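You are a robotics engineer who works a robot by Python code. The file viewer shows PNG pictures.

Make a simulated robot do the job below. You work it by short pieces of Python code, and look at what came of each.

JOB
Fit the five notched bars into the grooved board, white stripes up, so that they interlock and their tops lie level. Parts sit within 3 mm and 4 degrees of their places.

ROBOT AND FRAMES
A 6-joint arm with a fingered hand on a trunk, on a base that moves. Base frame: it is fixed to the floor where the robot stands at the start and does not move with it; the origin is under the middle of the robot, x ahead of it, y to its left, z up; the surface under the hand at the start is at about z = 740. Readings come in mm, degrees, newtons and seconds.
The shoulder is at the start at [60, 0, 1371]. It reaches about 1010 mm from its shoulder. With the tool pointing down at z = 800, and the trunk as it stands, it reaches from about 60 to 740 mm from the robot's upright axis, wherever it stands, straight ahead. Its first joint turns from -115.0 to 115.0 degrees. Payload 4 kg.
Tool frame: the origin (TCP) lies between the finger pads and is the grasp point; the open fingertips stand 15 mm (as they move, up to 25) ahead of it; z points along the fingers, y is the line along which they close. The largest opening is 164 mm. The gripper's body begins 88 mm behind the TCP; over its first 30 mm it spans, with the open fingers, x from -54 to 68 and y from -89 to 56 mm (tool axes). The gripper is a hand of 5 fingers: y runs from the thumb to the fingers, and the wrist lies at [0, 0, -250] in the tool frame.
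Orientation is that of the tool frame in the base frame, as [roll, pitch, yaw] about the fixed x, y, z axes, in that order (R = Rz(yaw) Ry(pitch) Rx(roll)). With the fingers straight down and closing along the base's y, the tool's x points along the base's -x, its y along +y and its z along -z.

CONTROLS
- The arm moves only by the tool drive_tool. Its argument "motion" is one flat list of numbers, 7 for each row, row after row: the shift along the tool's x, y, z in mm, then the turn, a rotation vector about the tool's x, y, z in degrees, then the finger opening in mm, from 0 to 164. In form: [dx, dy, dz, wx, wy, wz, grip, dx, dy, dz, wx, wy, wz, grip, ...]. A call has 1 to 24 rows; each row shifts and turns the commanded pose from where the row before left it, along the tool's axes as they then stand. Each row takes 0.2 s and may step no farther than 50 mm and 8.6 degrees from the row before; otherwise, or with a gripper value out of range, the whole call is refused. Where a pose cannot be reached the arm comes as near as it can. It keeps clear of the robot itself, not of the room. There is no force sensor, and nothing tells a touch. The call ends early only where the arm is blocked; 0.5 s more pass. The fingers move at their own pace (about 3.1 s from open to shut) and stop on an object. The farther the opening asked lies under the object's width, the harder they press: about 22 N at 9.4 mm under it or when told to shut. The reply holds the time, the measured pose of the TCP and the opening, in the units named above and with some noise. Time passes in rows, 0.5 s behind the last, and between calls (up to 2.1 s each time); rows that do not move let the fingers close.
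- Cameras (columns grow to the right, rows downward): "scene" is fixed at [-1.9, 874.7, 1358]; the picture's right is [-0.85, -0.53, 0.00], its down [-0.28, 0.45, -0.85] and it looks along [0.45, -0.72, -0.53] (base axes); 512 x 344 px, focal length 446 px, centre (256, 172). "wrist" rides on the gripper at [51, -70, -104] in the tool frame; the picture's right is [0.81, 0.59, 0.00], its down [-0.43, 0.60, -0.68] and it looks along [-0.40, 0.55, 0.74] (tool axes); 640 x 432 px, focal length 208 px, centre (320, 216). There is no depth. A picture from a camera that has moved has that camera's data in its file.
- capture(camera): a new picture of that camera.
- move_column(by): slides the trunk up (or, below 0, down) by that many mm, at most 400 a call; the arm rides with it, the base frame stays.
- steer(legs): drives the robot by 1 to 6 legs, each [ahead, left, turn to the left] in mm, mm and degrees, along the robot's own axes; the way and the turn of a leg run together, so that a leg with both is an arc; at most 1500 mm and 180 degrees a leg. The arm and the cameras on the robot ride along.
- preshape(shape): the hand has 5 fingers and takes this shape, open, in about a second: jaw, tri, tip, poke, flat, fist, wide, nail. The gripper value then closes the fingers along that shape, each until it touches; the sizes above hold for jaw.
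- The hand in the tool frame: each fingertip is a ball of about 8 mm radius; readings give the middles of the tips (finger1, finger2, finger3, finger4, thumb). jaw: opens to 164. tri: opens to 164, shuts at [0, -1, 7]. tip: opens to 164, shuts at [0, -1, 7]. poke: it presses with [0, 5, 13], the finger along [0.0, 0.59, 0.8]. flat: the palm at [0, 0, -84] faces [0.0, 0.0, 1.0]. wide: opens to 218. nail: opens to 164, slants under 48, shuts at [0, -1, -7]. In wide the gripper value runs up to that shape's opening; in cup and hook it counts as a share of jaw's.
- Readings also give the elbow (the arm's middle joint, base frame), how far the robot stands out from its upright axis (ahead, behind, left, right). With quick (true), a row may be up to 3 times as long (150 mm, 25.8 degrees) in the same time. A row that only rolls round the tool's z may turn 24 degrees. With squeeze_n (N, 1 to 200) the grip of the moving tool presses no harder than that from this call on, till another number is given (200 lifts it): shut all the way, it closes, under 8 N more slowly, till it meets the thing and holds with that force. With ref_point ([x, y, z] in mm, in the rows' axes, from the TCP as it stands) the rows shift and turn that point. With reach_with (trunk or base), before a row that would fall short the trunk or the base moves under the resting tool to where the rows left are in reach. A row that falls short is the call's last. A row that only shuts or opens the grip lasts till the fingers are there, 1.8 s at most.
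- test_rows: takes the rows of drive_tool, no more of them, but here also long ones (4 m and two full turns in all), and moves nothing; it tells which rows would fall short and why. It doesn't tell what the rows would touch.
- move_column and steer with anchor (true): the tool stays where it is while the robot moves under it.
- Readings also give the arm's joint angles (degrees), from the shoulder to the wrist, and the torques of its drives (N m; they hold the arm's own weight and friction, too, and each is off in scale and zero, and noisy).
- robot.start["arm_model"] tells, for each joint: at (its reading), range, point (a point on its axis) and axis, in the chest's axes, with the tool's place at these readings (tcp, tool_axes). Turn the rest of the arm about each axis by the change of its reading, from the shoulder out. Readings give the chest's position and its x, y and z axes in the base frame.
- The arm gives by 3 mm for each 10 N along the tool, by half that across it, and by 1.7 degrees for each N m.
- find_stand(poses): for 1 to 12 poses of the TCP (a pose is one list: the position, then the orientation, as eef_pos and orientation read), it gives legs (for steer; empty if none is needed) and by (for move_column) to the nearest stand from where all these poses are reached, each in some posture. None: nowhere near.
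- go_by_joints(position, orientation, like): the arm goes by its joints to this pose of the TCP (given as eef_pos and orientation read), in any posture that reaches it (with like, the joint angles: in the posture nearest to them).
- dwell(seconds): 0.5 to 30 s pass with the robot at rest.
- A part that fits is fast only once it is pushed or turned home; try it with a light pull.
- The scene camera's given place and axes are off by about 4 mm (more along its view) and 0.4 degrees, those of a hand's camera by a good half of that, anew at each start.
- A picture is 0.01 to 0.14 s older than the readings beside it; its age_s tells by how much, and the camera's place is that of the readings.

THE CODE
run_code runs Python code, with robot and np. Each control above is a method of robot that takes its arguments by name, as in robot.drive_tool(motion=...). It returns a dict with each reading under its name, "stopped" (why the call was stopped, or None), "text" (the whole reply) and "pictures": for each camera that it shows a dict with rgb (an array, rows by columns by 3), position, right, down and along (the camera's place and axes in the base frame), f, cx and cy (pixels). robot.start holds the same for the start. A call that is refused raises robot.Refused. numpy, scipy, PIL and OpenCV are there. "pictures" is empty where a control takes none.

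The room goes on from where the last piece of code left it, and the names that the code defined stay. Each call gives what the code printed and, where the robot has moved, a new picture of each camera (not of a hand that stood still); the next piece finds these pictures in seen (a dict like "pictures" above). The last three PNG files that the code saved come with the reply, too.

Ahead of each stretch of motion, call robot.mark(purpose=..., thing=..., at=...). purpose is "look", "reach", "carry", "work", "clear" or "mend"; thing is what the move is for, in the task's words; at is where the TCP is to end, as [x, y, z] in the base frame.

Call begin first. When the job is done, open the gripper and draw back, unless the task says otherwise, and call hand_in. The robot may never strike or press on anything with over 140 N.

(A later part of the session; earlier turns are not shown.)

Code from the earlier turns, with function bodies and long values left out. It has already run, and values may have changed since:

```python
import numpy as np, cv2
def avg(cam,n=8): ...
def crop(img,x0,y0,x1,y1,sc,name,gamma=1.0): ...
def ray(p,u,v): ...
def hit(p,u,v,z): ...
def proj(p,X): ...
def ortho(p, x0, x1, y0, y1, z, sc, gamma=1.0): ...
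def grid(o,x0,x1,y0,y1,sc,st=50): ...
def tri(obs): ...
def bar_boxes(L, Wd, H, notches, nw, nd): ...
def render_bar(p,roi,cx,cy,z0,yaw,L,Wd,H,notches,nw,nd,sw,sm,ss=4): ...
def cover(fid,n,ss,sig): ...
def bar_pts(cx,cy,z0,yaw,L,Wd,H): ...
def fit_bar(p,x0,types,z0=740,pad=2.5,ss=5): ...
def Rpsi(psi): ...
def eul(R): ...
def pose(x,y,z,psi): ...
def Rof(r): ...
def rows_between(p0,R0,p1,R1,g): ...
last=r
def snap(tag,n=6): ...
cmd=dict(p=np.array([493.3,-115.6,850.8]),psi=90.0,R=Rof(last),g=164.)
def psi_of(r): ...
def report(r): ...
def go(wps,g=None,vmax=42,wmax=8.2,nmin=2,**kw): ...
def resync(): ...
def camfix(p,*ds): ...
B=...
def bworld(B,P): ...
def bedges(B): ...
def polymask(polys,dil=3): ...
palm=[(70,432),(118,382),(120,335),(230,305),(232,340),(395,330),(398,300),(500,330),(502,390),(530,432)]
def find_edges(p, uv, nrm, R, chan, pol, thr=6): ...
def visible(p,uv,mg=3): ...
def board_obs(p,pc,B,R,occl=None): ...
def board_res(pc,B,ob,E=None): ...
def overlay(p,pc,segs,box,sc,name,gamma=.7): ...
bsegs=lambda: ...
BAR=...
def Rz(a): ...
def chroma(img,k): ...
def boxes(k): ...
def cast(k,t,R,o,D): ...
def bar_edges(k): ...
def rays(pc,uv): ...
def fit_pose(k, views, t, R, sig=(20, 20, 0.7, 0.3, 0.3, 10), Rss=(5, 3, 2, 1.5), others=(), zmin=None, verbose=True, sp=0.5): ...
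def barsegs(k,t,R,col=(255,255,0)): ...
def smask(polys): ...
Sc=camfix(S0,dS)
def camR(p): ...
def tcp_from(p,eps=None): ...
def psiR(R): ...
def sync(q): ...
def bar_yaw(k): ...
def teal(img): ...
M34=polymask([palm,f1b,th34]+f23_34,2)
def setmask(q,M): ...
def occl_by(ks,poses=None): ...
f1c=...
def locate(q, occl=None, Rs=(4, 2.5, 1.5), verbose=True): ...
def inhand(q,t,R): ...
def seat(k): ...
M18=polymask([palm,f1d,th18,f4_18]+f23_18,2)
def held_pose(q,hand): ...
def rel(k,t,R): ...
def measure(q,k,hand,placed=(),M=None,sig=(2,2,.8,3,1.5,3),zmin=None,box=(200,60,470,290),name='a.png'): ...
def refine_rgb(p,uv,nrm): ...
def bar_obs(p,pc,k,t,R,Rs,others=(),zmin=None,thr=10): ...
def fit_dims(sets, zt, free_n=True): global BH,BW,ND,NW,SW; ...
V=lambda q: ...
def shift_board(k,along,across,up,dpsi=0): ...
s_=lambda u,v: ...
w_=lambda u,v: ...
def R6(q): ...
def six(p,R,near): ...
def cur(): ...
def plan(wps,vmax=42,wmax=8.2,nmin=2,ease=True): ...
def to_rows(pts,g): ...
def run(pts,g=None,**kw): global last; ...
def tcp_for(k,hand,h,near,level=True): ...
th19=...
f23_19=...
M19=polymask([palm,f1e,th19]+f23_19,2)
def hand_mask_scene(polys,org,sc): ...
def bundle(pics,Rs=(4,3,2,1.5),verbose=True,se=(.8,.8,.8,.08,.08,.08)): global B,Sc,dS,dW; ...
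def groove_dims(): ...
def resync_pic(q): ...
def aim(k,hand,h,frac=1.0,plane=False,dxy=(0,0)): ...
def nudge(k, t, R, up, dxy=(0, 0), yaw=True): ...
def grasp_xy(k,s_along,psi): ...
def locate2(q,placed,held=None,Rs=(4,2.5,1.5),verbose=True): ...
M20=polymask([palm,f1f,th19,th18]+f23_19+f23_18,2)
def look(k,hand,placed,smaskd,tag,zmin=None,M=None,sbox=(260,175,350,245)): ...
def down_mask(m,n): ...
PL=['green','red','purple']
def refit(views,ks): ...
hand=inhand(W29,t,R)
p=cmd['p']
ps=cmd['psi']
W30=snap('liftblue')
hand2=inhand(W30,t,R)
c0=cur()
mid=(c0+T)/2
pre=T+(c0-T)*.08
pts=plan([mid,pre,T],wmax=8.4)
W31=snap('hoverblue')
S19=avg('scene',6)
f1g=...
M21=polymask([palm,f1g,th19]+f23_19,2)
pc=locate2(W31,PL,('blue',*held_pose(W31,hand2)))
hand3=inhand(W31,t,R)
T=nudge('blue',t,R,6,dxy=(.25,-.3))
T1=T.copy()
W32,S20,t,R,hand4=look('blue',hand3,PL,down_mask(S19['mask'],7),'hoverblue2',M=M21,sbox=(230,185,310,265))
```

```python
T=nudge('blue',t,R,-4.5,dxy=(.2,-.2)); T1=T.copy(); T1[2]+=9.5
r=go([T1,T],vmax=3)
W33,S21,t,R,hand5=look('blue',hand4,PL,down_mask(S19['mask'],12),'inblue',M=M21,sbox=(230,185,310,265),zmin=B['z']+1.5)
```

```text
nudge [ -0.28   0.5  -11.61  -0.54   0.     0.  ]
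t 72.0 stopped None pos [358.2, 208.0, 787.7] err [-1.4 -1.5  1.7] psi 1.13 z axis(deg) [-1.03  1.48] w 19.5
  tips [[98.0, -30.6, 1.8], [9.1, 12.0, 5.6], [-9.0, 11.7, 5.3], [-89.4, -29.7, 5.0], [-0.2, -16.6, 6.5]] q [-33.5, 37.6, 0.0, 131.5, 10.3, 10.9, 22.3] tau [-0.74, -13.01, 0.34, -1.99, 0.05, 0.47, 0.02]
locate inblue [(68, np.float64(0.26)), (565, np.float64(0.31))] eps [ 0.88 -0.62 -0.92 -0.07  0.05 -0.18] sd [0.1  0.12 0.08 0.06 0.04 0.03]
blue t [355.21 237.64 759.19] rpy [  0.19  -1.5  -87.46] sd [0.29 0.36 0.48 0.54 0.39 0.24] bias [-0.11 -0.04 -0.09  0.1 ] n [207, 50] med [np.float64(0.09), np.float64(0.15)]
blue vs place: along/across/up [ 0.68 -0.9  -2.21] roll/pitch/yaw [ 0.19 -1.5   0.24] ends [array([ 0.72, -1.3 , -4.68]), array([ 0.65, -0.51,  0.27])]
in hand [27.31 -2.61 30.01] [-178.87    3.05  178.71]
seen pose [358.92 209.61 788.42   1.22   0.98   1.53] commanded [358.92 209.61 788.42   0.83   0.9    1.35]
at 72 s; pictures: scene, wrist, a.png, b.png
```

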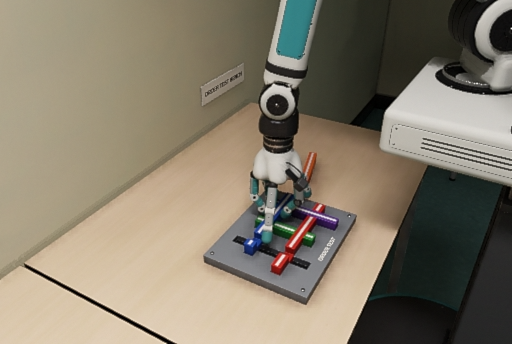

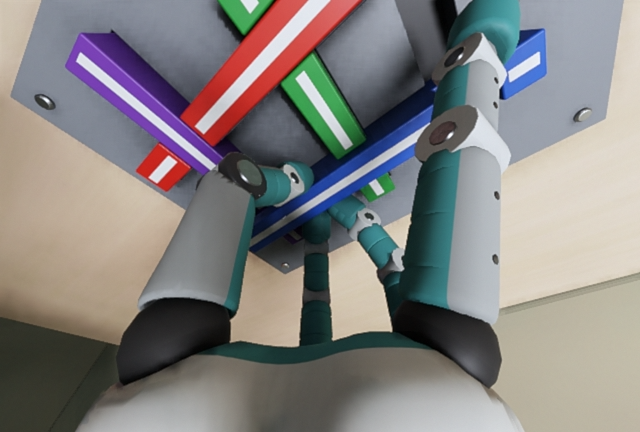

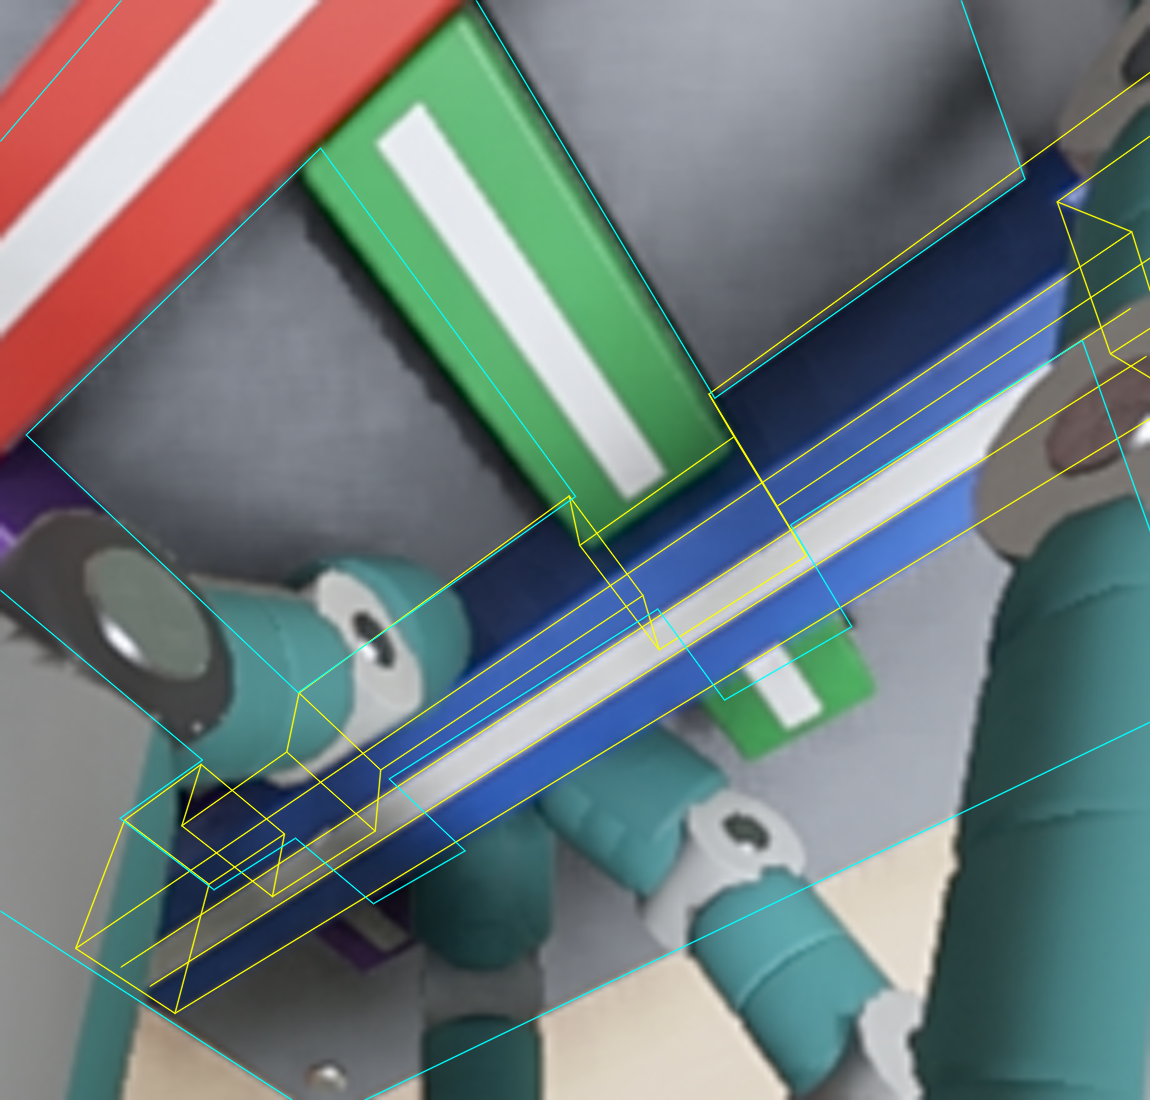

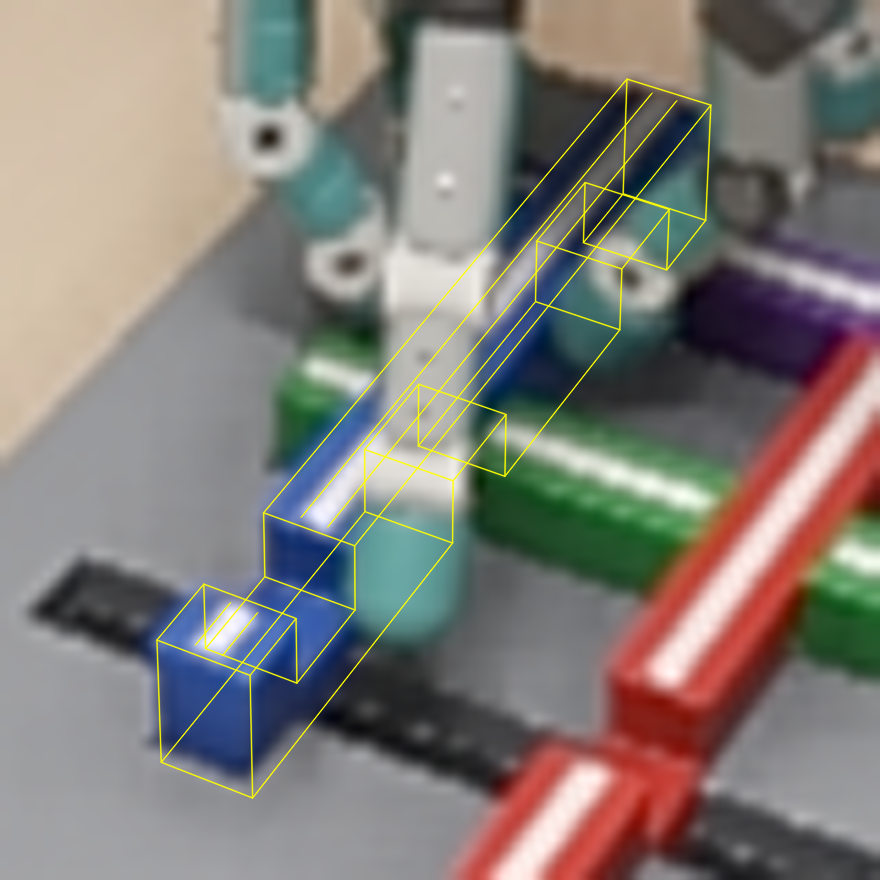

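```python
c,y=seat('blue'); T=cur(); T[:3]+=Rz(y)@[-1.2,.5,1.6]; T2=T.copy(); T2[2]-=2.3
r=run([T,T,T2])
W34,S22,t,R,hand6=look('blue',hand5,PL,down_mask(S19['mask'],12),'inblue2',M=M21,sbox=(230,185,310,265),zmin=B['z']+1.5)
```

```text
t 72.9 stopped None pos [359.2, 209.5, 786.7] err [-0.2 -1.3 -1. ] psi 1.23 z axis(deg) [-1.03  1.58] w 19.8
  tips [[98.0, -30.6, 1.8], [9.1, 12.0, 5.6], [-9.0, 11.7, 5.3], [-89.4, -29.7, 5.0], [-0.2, -16.6, 6.5]] q [-33.6, 37.9, 0.0, 131.3, 10.2, 10.9, 22.4] tau [-0.64, -13.42, 0.11, -2.83, 0.14, 0.38, 0.0]
locate inblue2 [(70, np.float64(0.23)), (570, np.float64(0.37))] eps [ 0.17 -0.01 -0.27 -0.05  0.06 -0.1 ] sd [0.1  0.12 0.08 0.06 0.04 0.03]
blue t [355.13 238.34 758.35] rpy [  0.26  -1.04 -87.42] sd [0.3  0.35 0.47 0.54 0.4  0.24] bias [-0.13 -0.03 -0.13  0.09] n [203, 51] med [np.float64(0.09), np.float64(0.1)]
blue vs place: along/across/up [-0.02 -0.95 -3.05] roll/pitch/yaw [ 0.26 -1.04  0.28] ends [array([-0.01, -1.41, -4.76]), array([-0.04, -0.5 , -1.34])]
in hand [27.11 -2.54 29.8 ] [-178.78    2.6   178.64]
seen pose [358.76 210.51 787.37   1.19   1.01   1.54] commanded [358.76 210.51 787.37   0.83   0.9    1.35]
at 73 s; pictures: scene, wrist, a.png, b.png
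```

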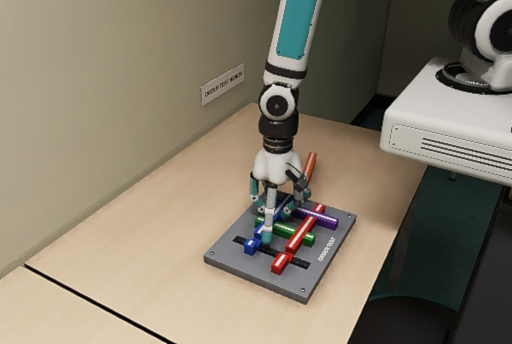

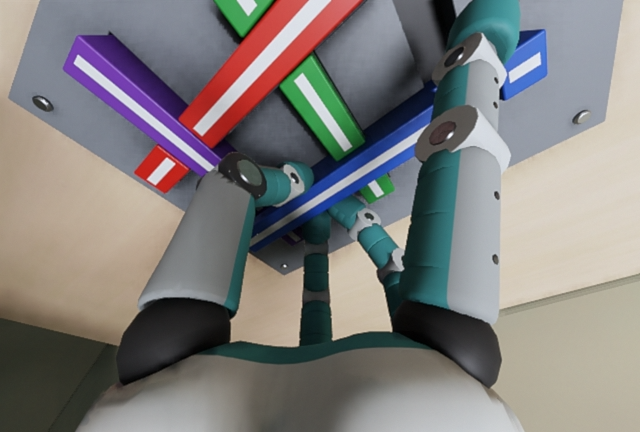

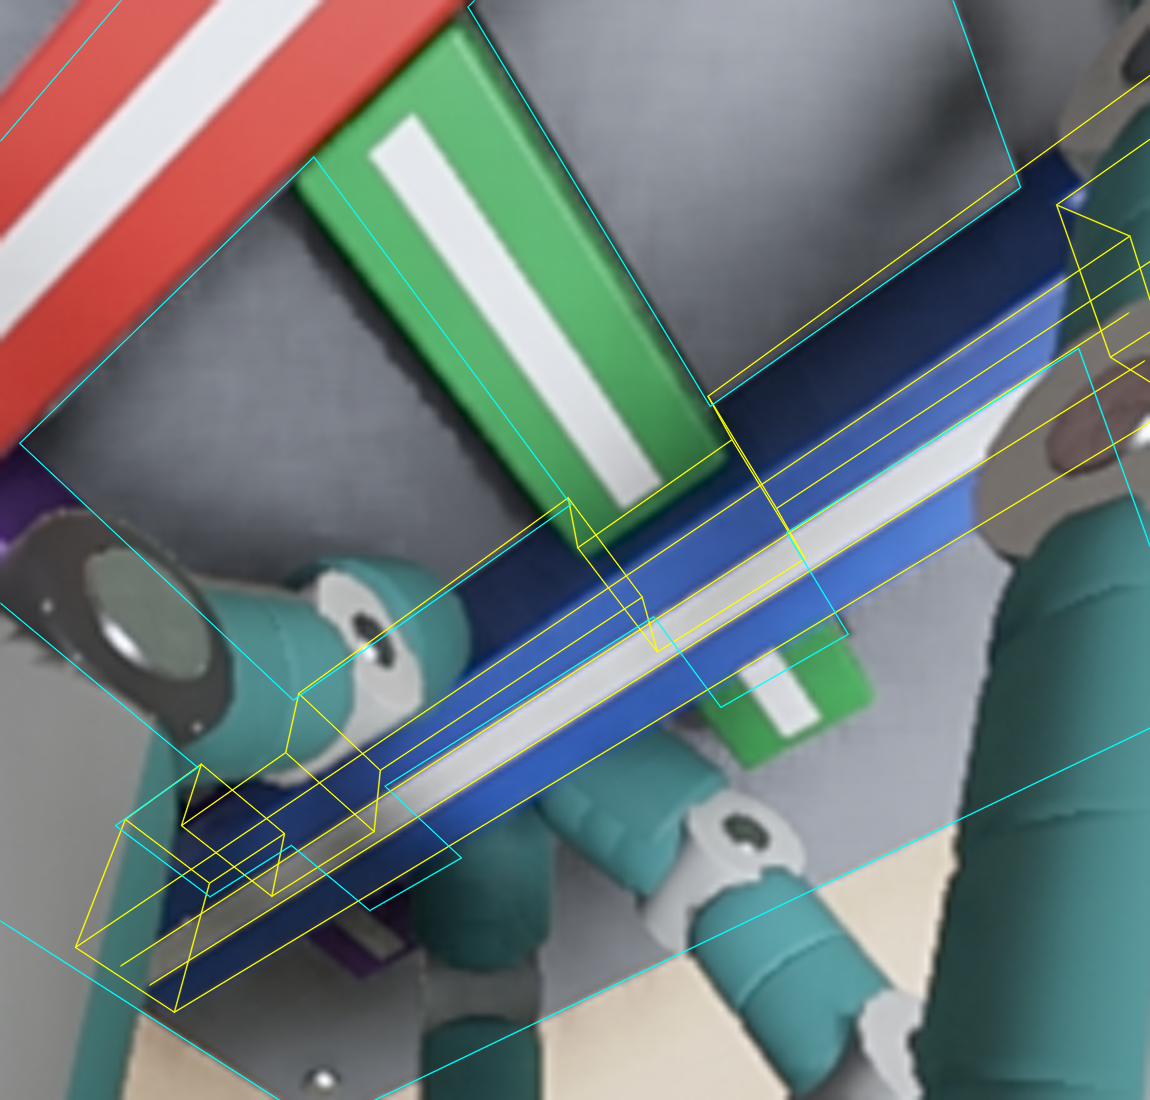

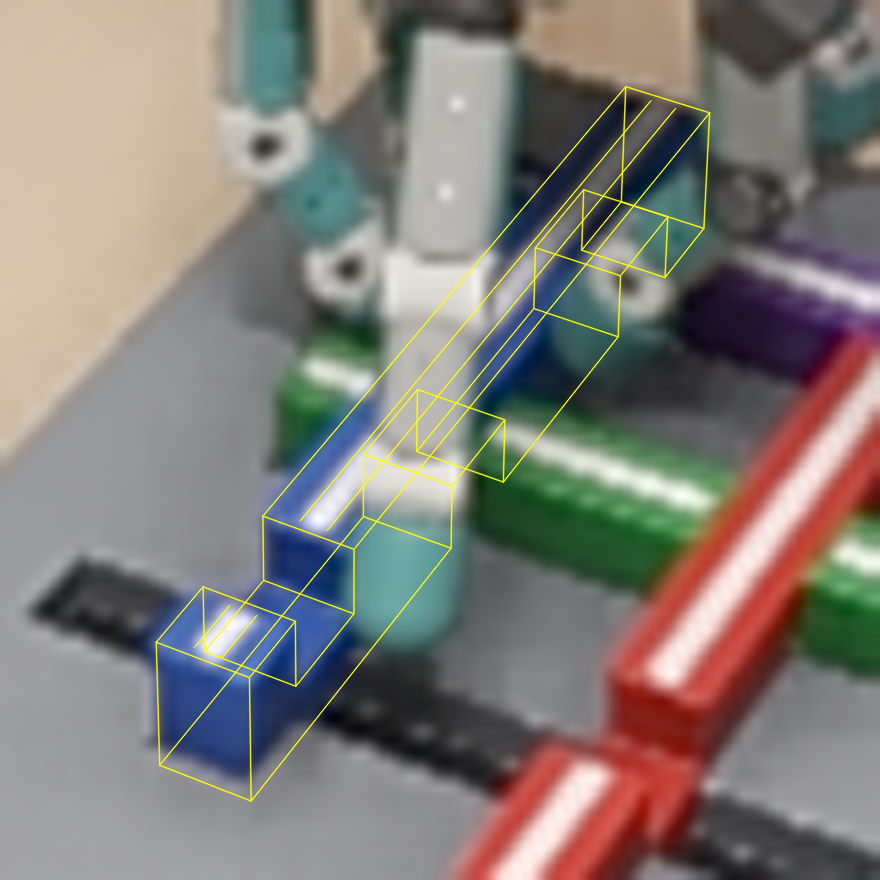

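```python
T=nudge('blue',t,R,-10.9,dxy=(0,-.3),yaw=True); T[5]+=.5
r=go([T],vmax=3)
W35,S23,t,R,hand7=look('blue',hand6,PL,down_mask(S19['mask'],15),'seatblue',M=M21,sbox=(230,185,310,265),zmin=B['z']+1.5)
```

```text
nudge [ 0.52 -0.01 -7.85 -0.28  0.    0.  ]
t 74.0 stopped None pos [358.3, 208.5, 777.4] err [-1.  -2.  -2.1] psi 0.73 z axis(deg) [-0.83  2.09] w 19.8
  tips [[98.0, -30.6, 1.8], [9.1, 12.0, 5.6], [-10.1, 12.7, 4.8], [-89.4, -29.7, 5.0], [-0.2, -16.6, 6.5]] q [-33.3, 39.4, 0.0, 130.9, 13.9, 9.6, 18.8] tau [-0.51, -12.96, 0.26, -3.75, 0.23, 0.03, 0.0]
locate seatblue [(62, np.float64(0.25)), (571, np.float64(0.42))] eps [ 0.76 -0.06 -0.18 -0.04  0.02 -0.08] sd [0.09 0.12 0.08 0.06 0.04 0.03]
blue t [355.32 238.53 750.74] rpy [ 3.000e-02  5.600e-01 -8.729e+01] sd [0.27 0.31 0.37 0.49 0.32 0.2 ] bias [-0.09 -0.07 -0.22  0.09] n [204, 51] med [np.float64(0.07), np.float64(0.11)]
blue vs place: along/across/up [ -0.2   -0.75 -10.65] roll/pitch/yaw [0.03 0.56 0.4 ] ends [array([-0.2 , -1.42, -9.74]), array([ -0.21,  -0.09, -11.57])]
in hand [27.47 -2.89 29.1 ] [-179.11    1.43  178.15]
seen pose [359.09 210.14 778.84   0.85   0.92   1.95] commanded [3.5909e+02 2.1014e+02 7.7884e+02 5.5000e-01 9.0000e-01 1.8500e+00]
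at 74 s; pictures: scene, wrist, a.png, b.png
```

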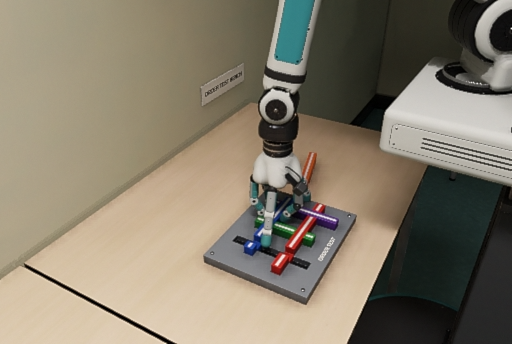

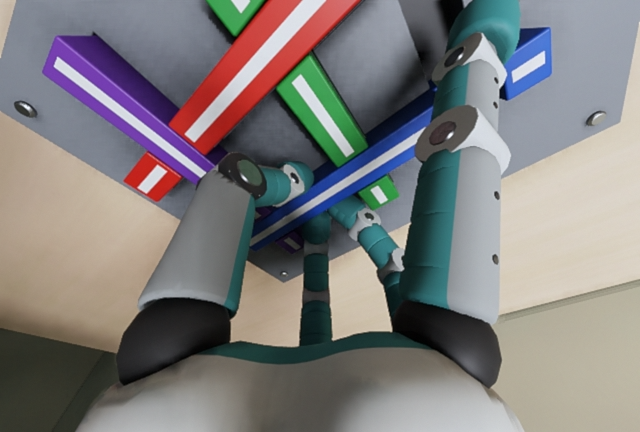

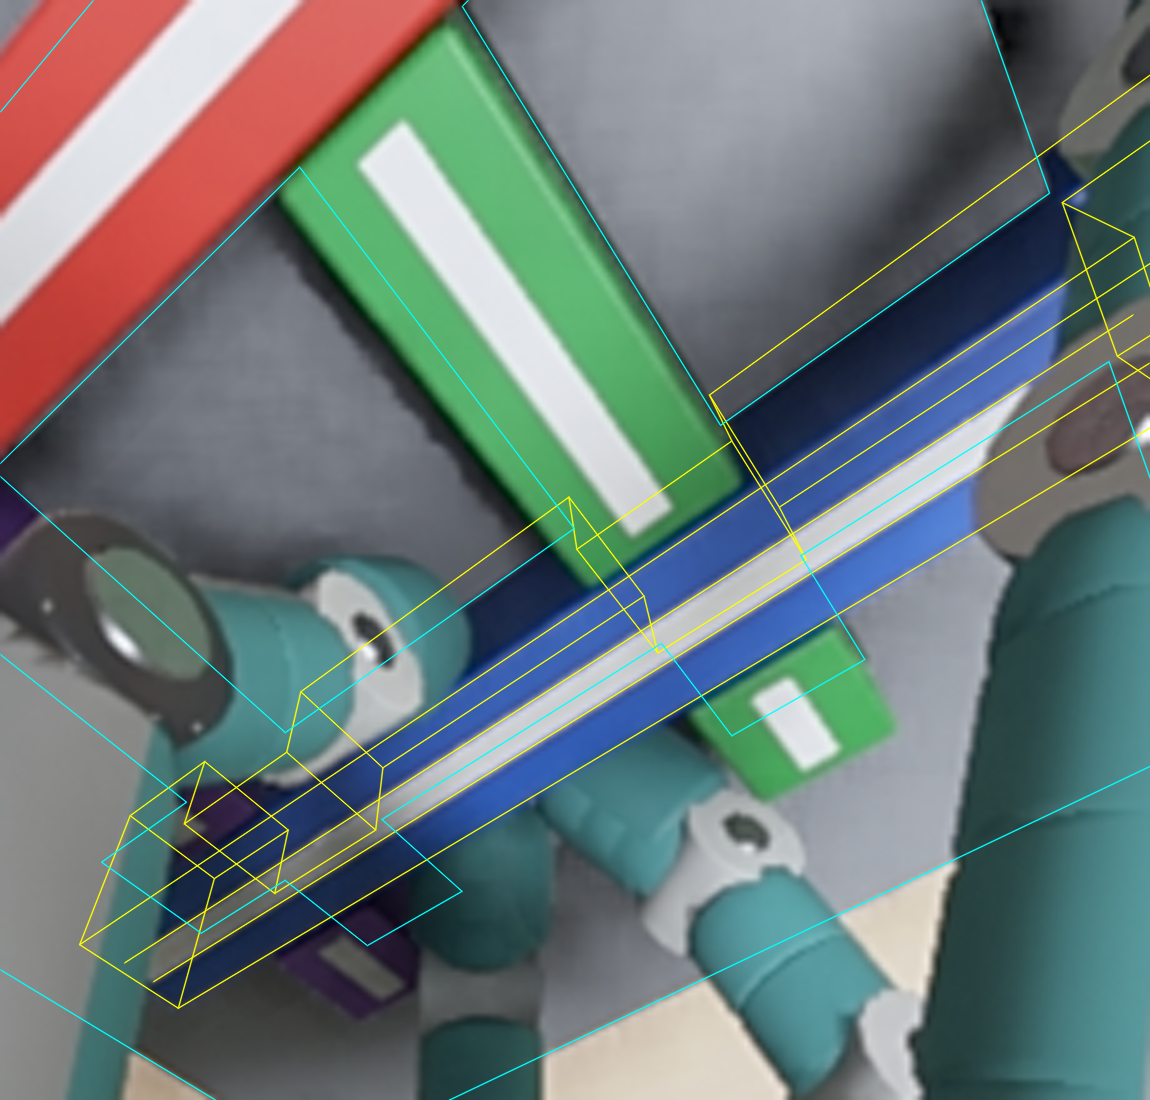

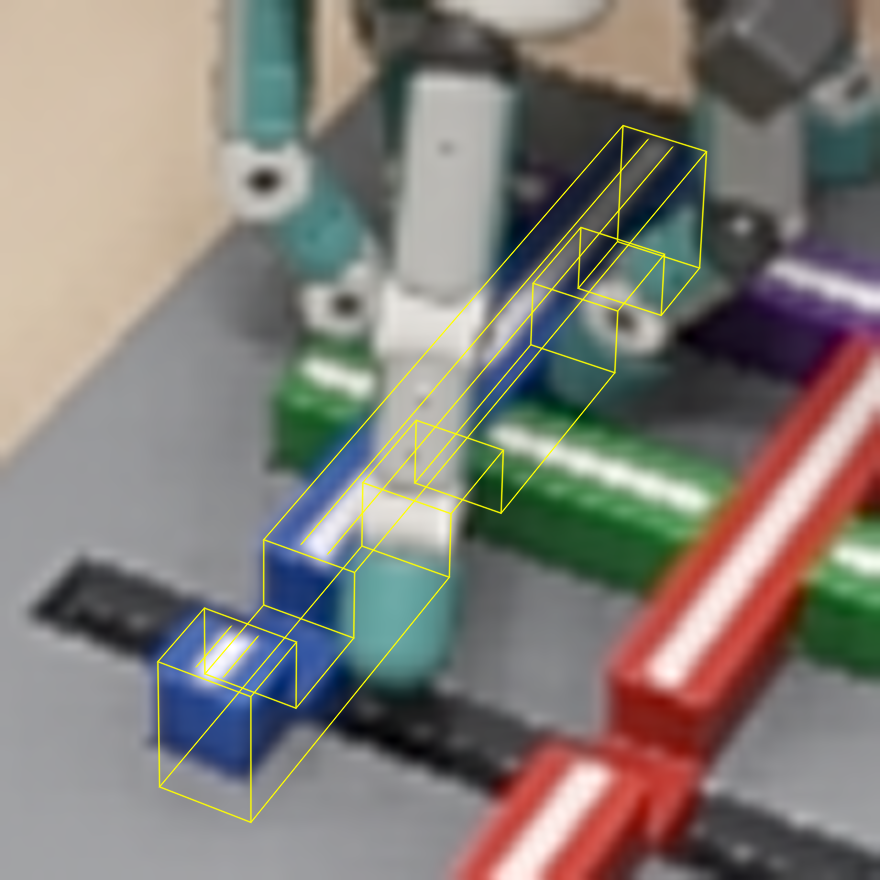

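```python
BAR['blue'].update(t=t,R=R)
c0=cur()
robot.mark(purpose='clear',thing='blue notched bar',at=[float(c0[0]),float(c0[1]),812])
up=c0.copy(); up[2]=812
pts=plan([up],vmax=16,nmin=3)
r=run(np.vstack([c0,pts]),g=[28]+[28]*(len(pts)-1)+[34])
W36=snap('leftblue')
psi=bar_yaw('orange')-90; gp=grasp_xy('orange',0,psi); print(gp,psi)
robot.mark(purpose='reach',thing='orange notched bar',at=[float(gp[0]),float(gp[1]),772])
r=go([(366,165,824,4,0.5,1),(384,35,820,14,0,0),(*gp,798,psi,0,0)],g=34,vmax=40)
W37=snap('aboveorange'); S24=avg('scene',6); setmask(W37,M34|M18); W37['eps']=np.zeros(6); pc=V(W37)[1]
t,R=fit_pose('orange',[(W37,pc)],BAR['orange']['t'],BAR['orange']['R'],sig=(4,4,1,.2,.2,2),Rss=(8,5,3,2,1.5))
overlay(W37,pc,barsegs('orange',t,R),(200,40,490,270),5,'a.png')
crop(S24['rgb'],195,180,365,310,7,'b.png',.8)
```

```text
t 76.3 stopped None pos [359.4, 207.9, 810.5] err [ 0.3 -2.2 -1.5] psi 0.73 z axis(deg) [-0.83  2.09] w 33.8
  tips [[111.1, -35.8, -9.1], [15.1, 19.5, 5.7], [-14.1, 20.1, 6.7], [-110.5, -36.1, -8.6], [-0.2, -25.1, 6.2]] q [-33.2, 33.6, 0.0, 132.8, 10.1, 13.3, 22.6] tau [-0.01, -12.52, 0.26, -5.2, 0.17, -0.13, -0.07]
[3.88226671e+02 3.59926866e-02] 16.330197213883622
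t 78.6 stopped None pos [385.8, -1.3, 794.4] err [-2.4 -1.3 -3.6] psi 16.2 z axis(deg) [-0.16 -0.15] w 33.9
  tips [[113.0, -36.7, -11.6], [15.1, 19.5, 5.7], [-14.1, 20.1, 6.7], [-112.0, -36.2, -10.6], [-0.2, -25.1, 6.2]] q [0.3, 34.5, 0.0, 137.7, -0.6, 8.0, -15.9] tau [-0.12, -12.26, 0.39, -4.08, 0.0, -0.02, -0.04]
orange t [386.94  -1.7  742.69] rpy [2.0000e-02 3.0000e-02 1.0619e+02] sd [0.15 0.34 0.68 0.18 0.19 0.13] bias [-0.1  -0.03] n [187] med [np.float64(0.12)]
at 79 s; pictures: scene, wrist, a.png, b.png
```

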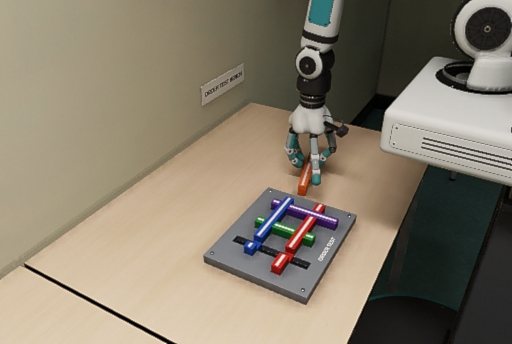

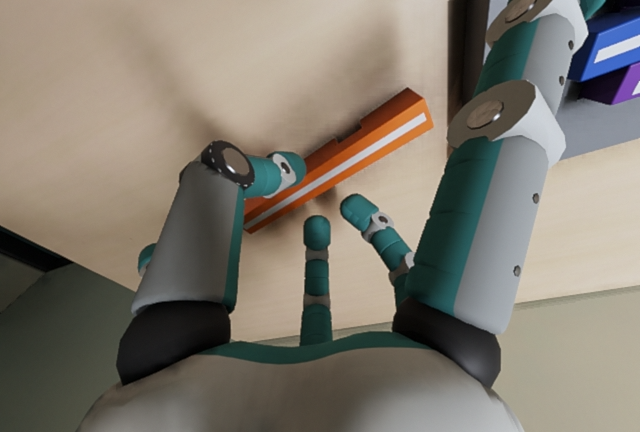

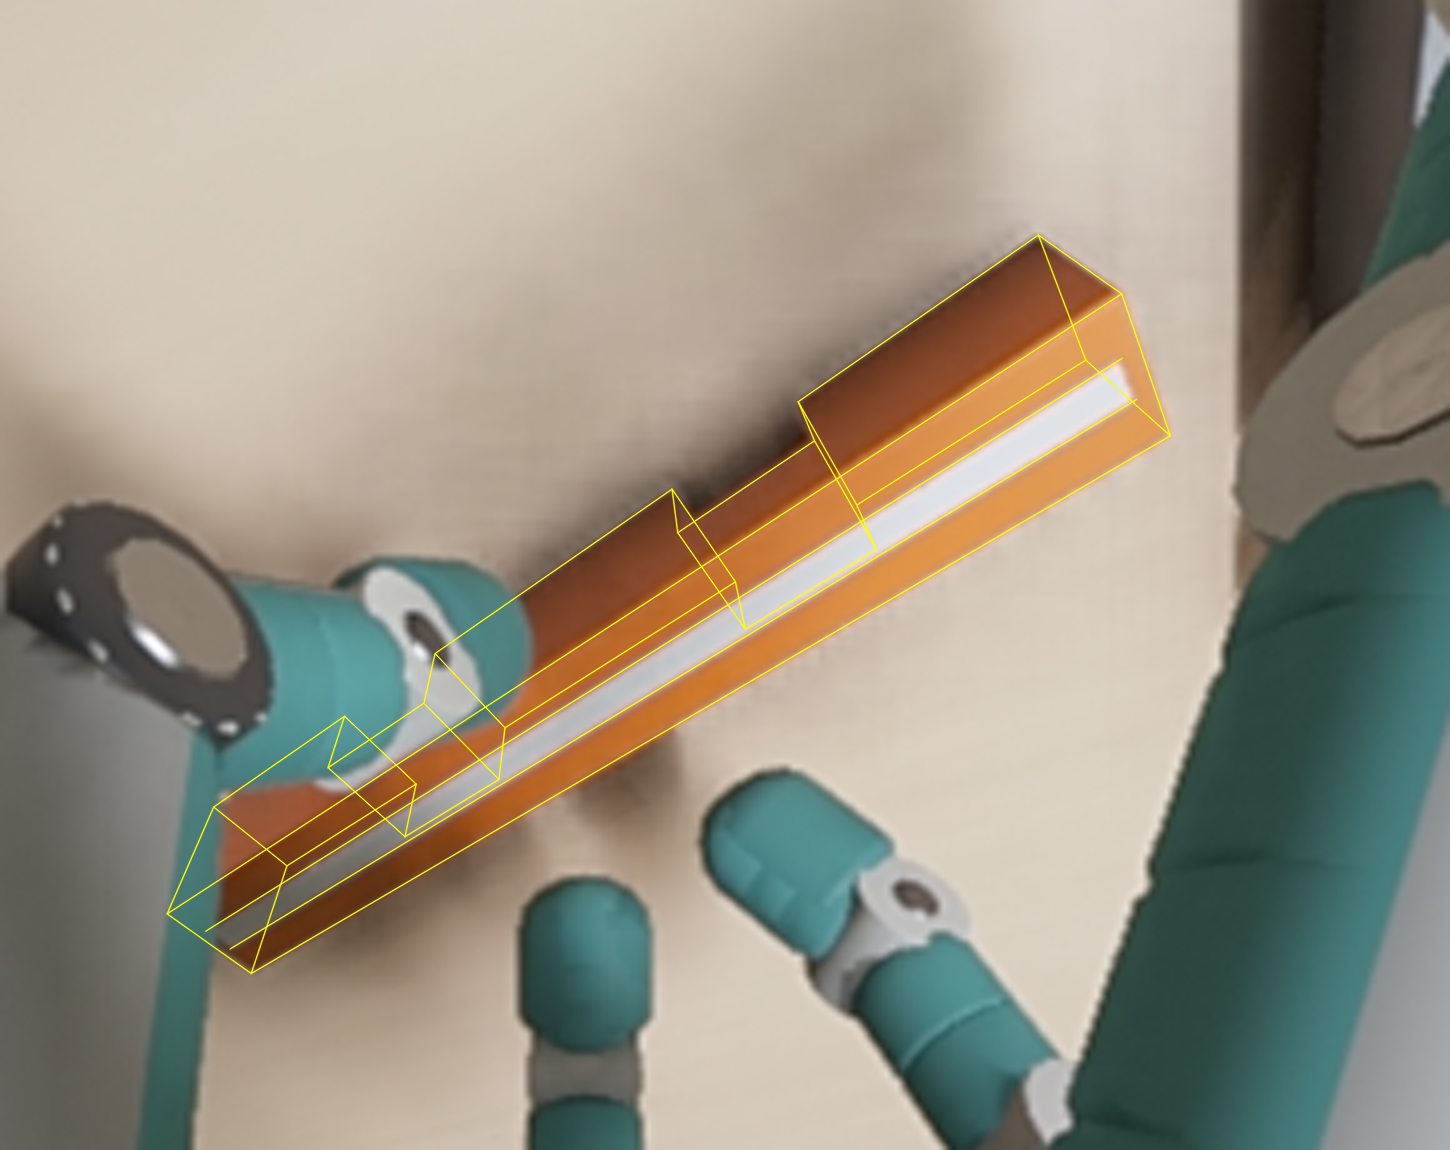

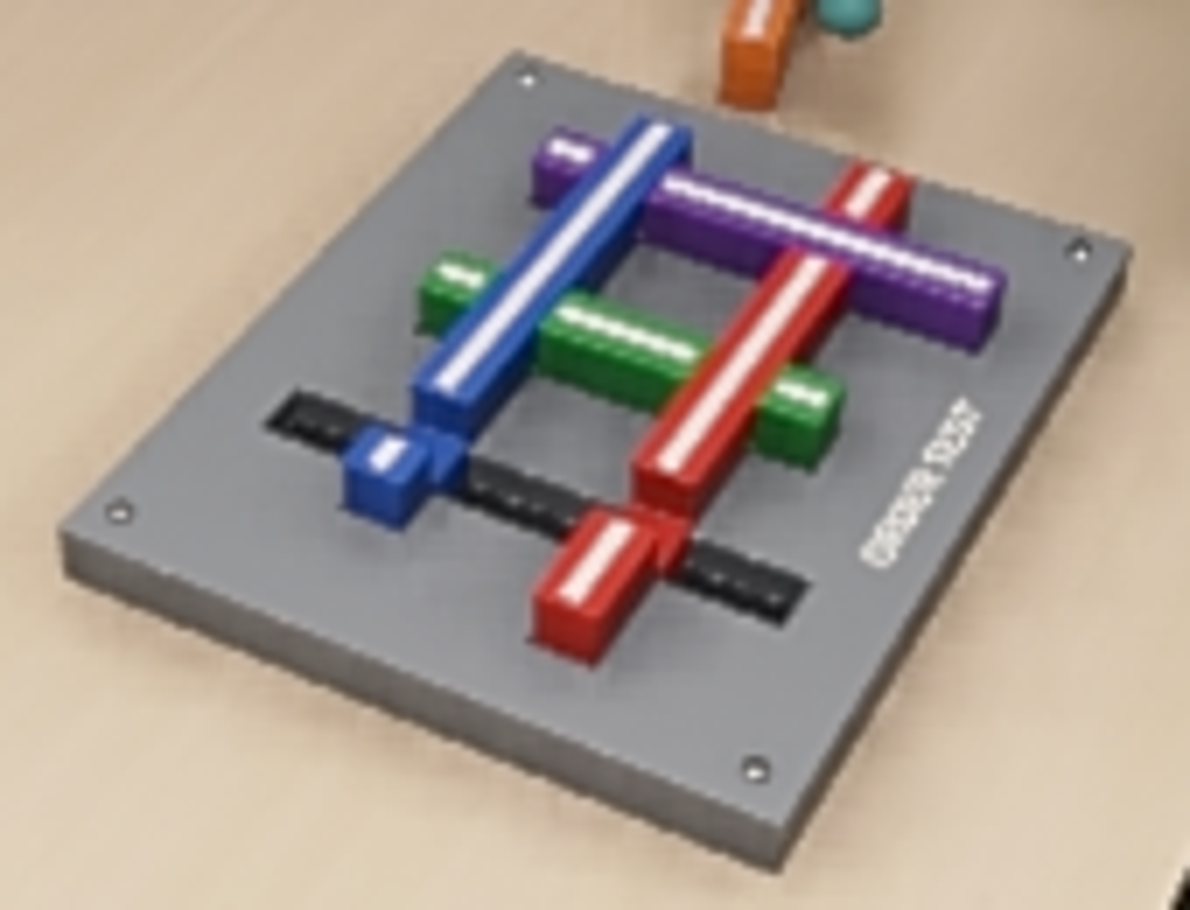

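```python
BAR['orange'].update(t=t,R=R@Rz(180),n=[(-35.03,-1),(35.03,-1)])
PL=['green','red','purple','blue']
S24['mask']=np.zeros((344,512),bool); setmask(W36,M34|M18); W36['eps']=np.zeros(6); locate(W36,occl_by(PL))
refit([(S24,Sc),V(W36)],PL)
cmd['p']=tcp_from(W37)[0]; print(cmd['p'])
psi=bar_yaw('orange')+90; gp=grasp_xy('orange',0,psi); zt=742.5; print(psi)
pts=plan([(gp[0],gp[1],789,psi,0,0),(*gp,zt+29.5,psi,0,0)],vmax=12,nmin=3)
r=run(np.vstack([pts,pts[-1:],pts[-1:]]),g=[34]*(len(pts)+1)+[0])
W38=snap('griporange'); setmask(W38,M19|polymask([f1c],2)); W38['eps']=np.zeros(6); pc=V(W38)[1]
t,R=fit_pose('orange',[(W38,pc)],BAR['orange']['t'],BAR['orange']['R'],sig=(2,3,1,3,.5,2)); hand=inhand(W38,t,R)
overlay(W38,pc,barsegs('orange',t,R),(200,40,490,270),5,'a.png')
assert 16<last['gripper_width']<23 and abs(hand[0][0])<4
c,y=seat('orange'); T=np.r_[c+[0,0,25]-Rpsi(y+90)@hand[0],y+90,0,0]; print(T)
robot.mark(purpose='carry',thing='orange notched bar',at=[float(T[0]),float(T[1]),float(T[2]-36)])
c0=cur()
pts=plan([(c0[0],c0[1]+1,795,c0[3],0,0),(c0[0]-2,c0[1]+20,830,c0[3]+4,0,0),(362,150,838,55,0,0),(T[0]+5,T[1]-22,828,T[3]-4,0,0),T],vmax=30,wmax=8.2); print(len(pts))
r=run(pts)
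W39=snap('hoverorange'); S25=avg('scene',6)
crop(S25['rgb'],210,180,330,290,10,'b.png',.8)
```

```text
locate leftblue n 88 med 0.16 eps [ 0.07 -0.14 -0.49 -0.03  0.   -0.03] sd [0.22 0.25 0.15 0.07 0.05 0.06]
green t [319.6  244.02 750.67] rpy [-0.01 -0.02  2.7 ] sd [0.16 0.15 0.31 0.29 0.24 0.07] bias [-0.1   0.12 -0.46 -0.15] n [66, 207] med [np.float64(0.15), np.float64(0.09)]
green vs place: along/across/up [ -1.16   0.16 -10.72] roll/pitch/yaw [-0.01 -0.02  0.39] ends [array([ -1.15,  -0.29, -10.74]), array([ -1.16,   0.6 , -10.71])]
red t [285.07 241.32 751.23] rpy [ 3.000e-02  2.400e-01 -8.762e+01] sd [0.41 0.15 0.39 0.29 0.21 0.05] bias [-0.14  0.2  -0.75 -0.16] n [100, 213] med [np.float64(0.11), np.float64(0.15)]
red vs place: along/across/up [ -1.03  -0.78 -10.16] roll/pitch/yaw [0.03 0.24 0.08] ends [array([-1.03, -0.93, -9.7 ]), array([ -1.03,  -0.62, -10.63])]
purple t [312.09 171.79 750.69] rpy [-0.02  0.02  2.21] sd [0.17 0.28 0.4  0.28 0.25 0.18] bias [-0.2   0.18 -0.14 -0.  ] n [88, 125] med [np.float64(0.07), np.float64(0.08)]
purple vs place: along/across/up [ -0.63   0.32 -10.71] roll/pitch/yaw [-0.02  0.02 -0.1 ] ends [array([ -0.63,   0.44, -10.69]), array([ -0.63,   0.19, -10.74])]
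blue t [355.39 238.73 750.89] rpy [ 8.000e-02  1.500e-01 -8.732e+01] sd [0.22 0.32 0.62 0.28 0.26 0.16] bias [-0.27  0.15 -0.1  -0.03] n [94, 108] med [np.float64(0.11), np.float64(0.08)]
blue vs place: along/across/up [ -0.4   -0.68 -10.51] roll/pitch/yaw [0.08 0.15 0.37] ends [array([ -0.39,  -1.29, -10.26]), array([ -0.4 ,  -0.06, -10.76])]
[387.14884408  -1.08689885 795.70689694]
16.18999670377336
t 81.2 stopped None pos [389.2, -0.8, 771.3] err [ 0.1  0.3 -0.7] psi 16.3 z axis(deg) [0.1  0.03] w 19.4
  tips [[104.4, -34.0, -2.6], [8.0, 13.1, 5.2], [-6.1, 12.3, 6.2], [-102.8, -34.2, -2.3], [0.4, -18.1, 6.2]] q [0.4, 39.0, 0.0, 135.8, 1.1, 5.1, -17.8] tau [0.15, -13.29, 0.03, -2.98, 0.08, -0.03, -0.02]
orange t [ 3.8804e+02 -4.0000e-01  7.4256e+02] rpy [ 9.500e-01 -2.000e-02 -7.337e+01] sd [0.26 0.42 0.8  0.43 0.42 0.27] bias [-0.09 -0.05] n [167] med [np.float64(0.12)]
in hand [ 0.05 -1.86 28.17] [-1.7909e+02  4.0000e-02  1.7962e+02]
[318.38705882 305.86239825 814.56852258  92.30462991   0.
   0.        ]
14
t 84.5 stopped None pos [318.6, 307.6, 815.8] err [0.2 1.7 1.2] psi 92.2 z axis(deg) [0.1 0. ] w 18.2
  tips [[89.3, -29.0, 4.6], [9.6, 11.3, 4.9], [-8.3, 12.1, 6.1], [-89.0, -29.5, 5.2], [1.4, -18.3, 7.2]] q [-49.7, 35.1, 0.0, 126.6, 0.0, 18.1, -42.6] tau [0.96, -14.35, 0.12, -6.11, 0.15, -0.11, -0.09]
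at 84 s; pictures: scene, wrist, a.png, b.png
```

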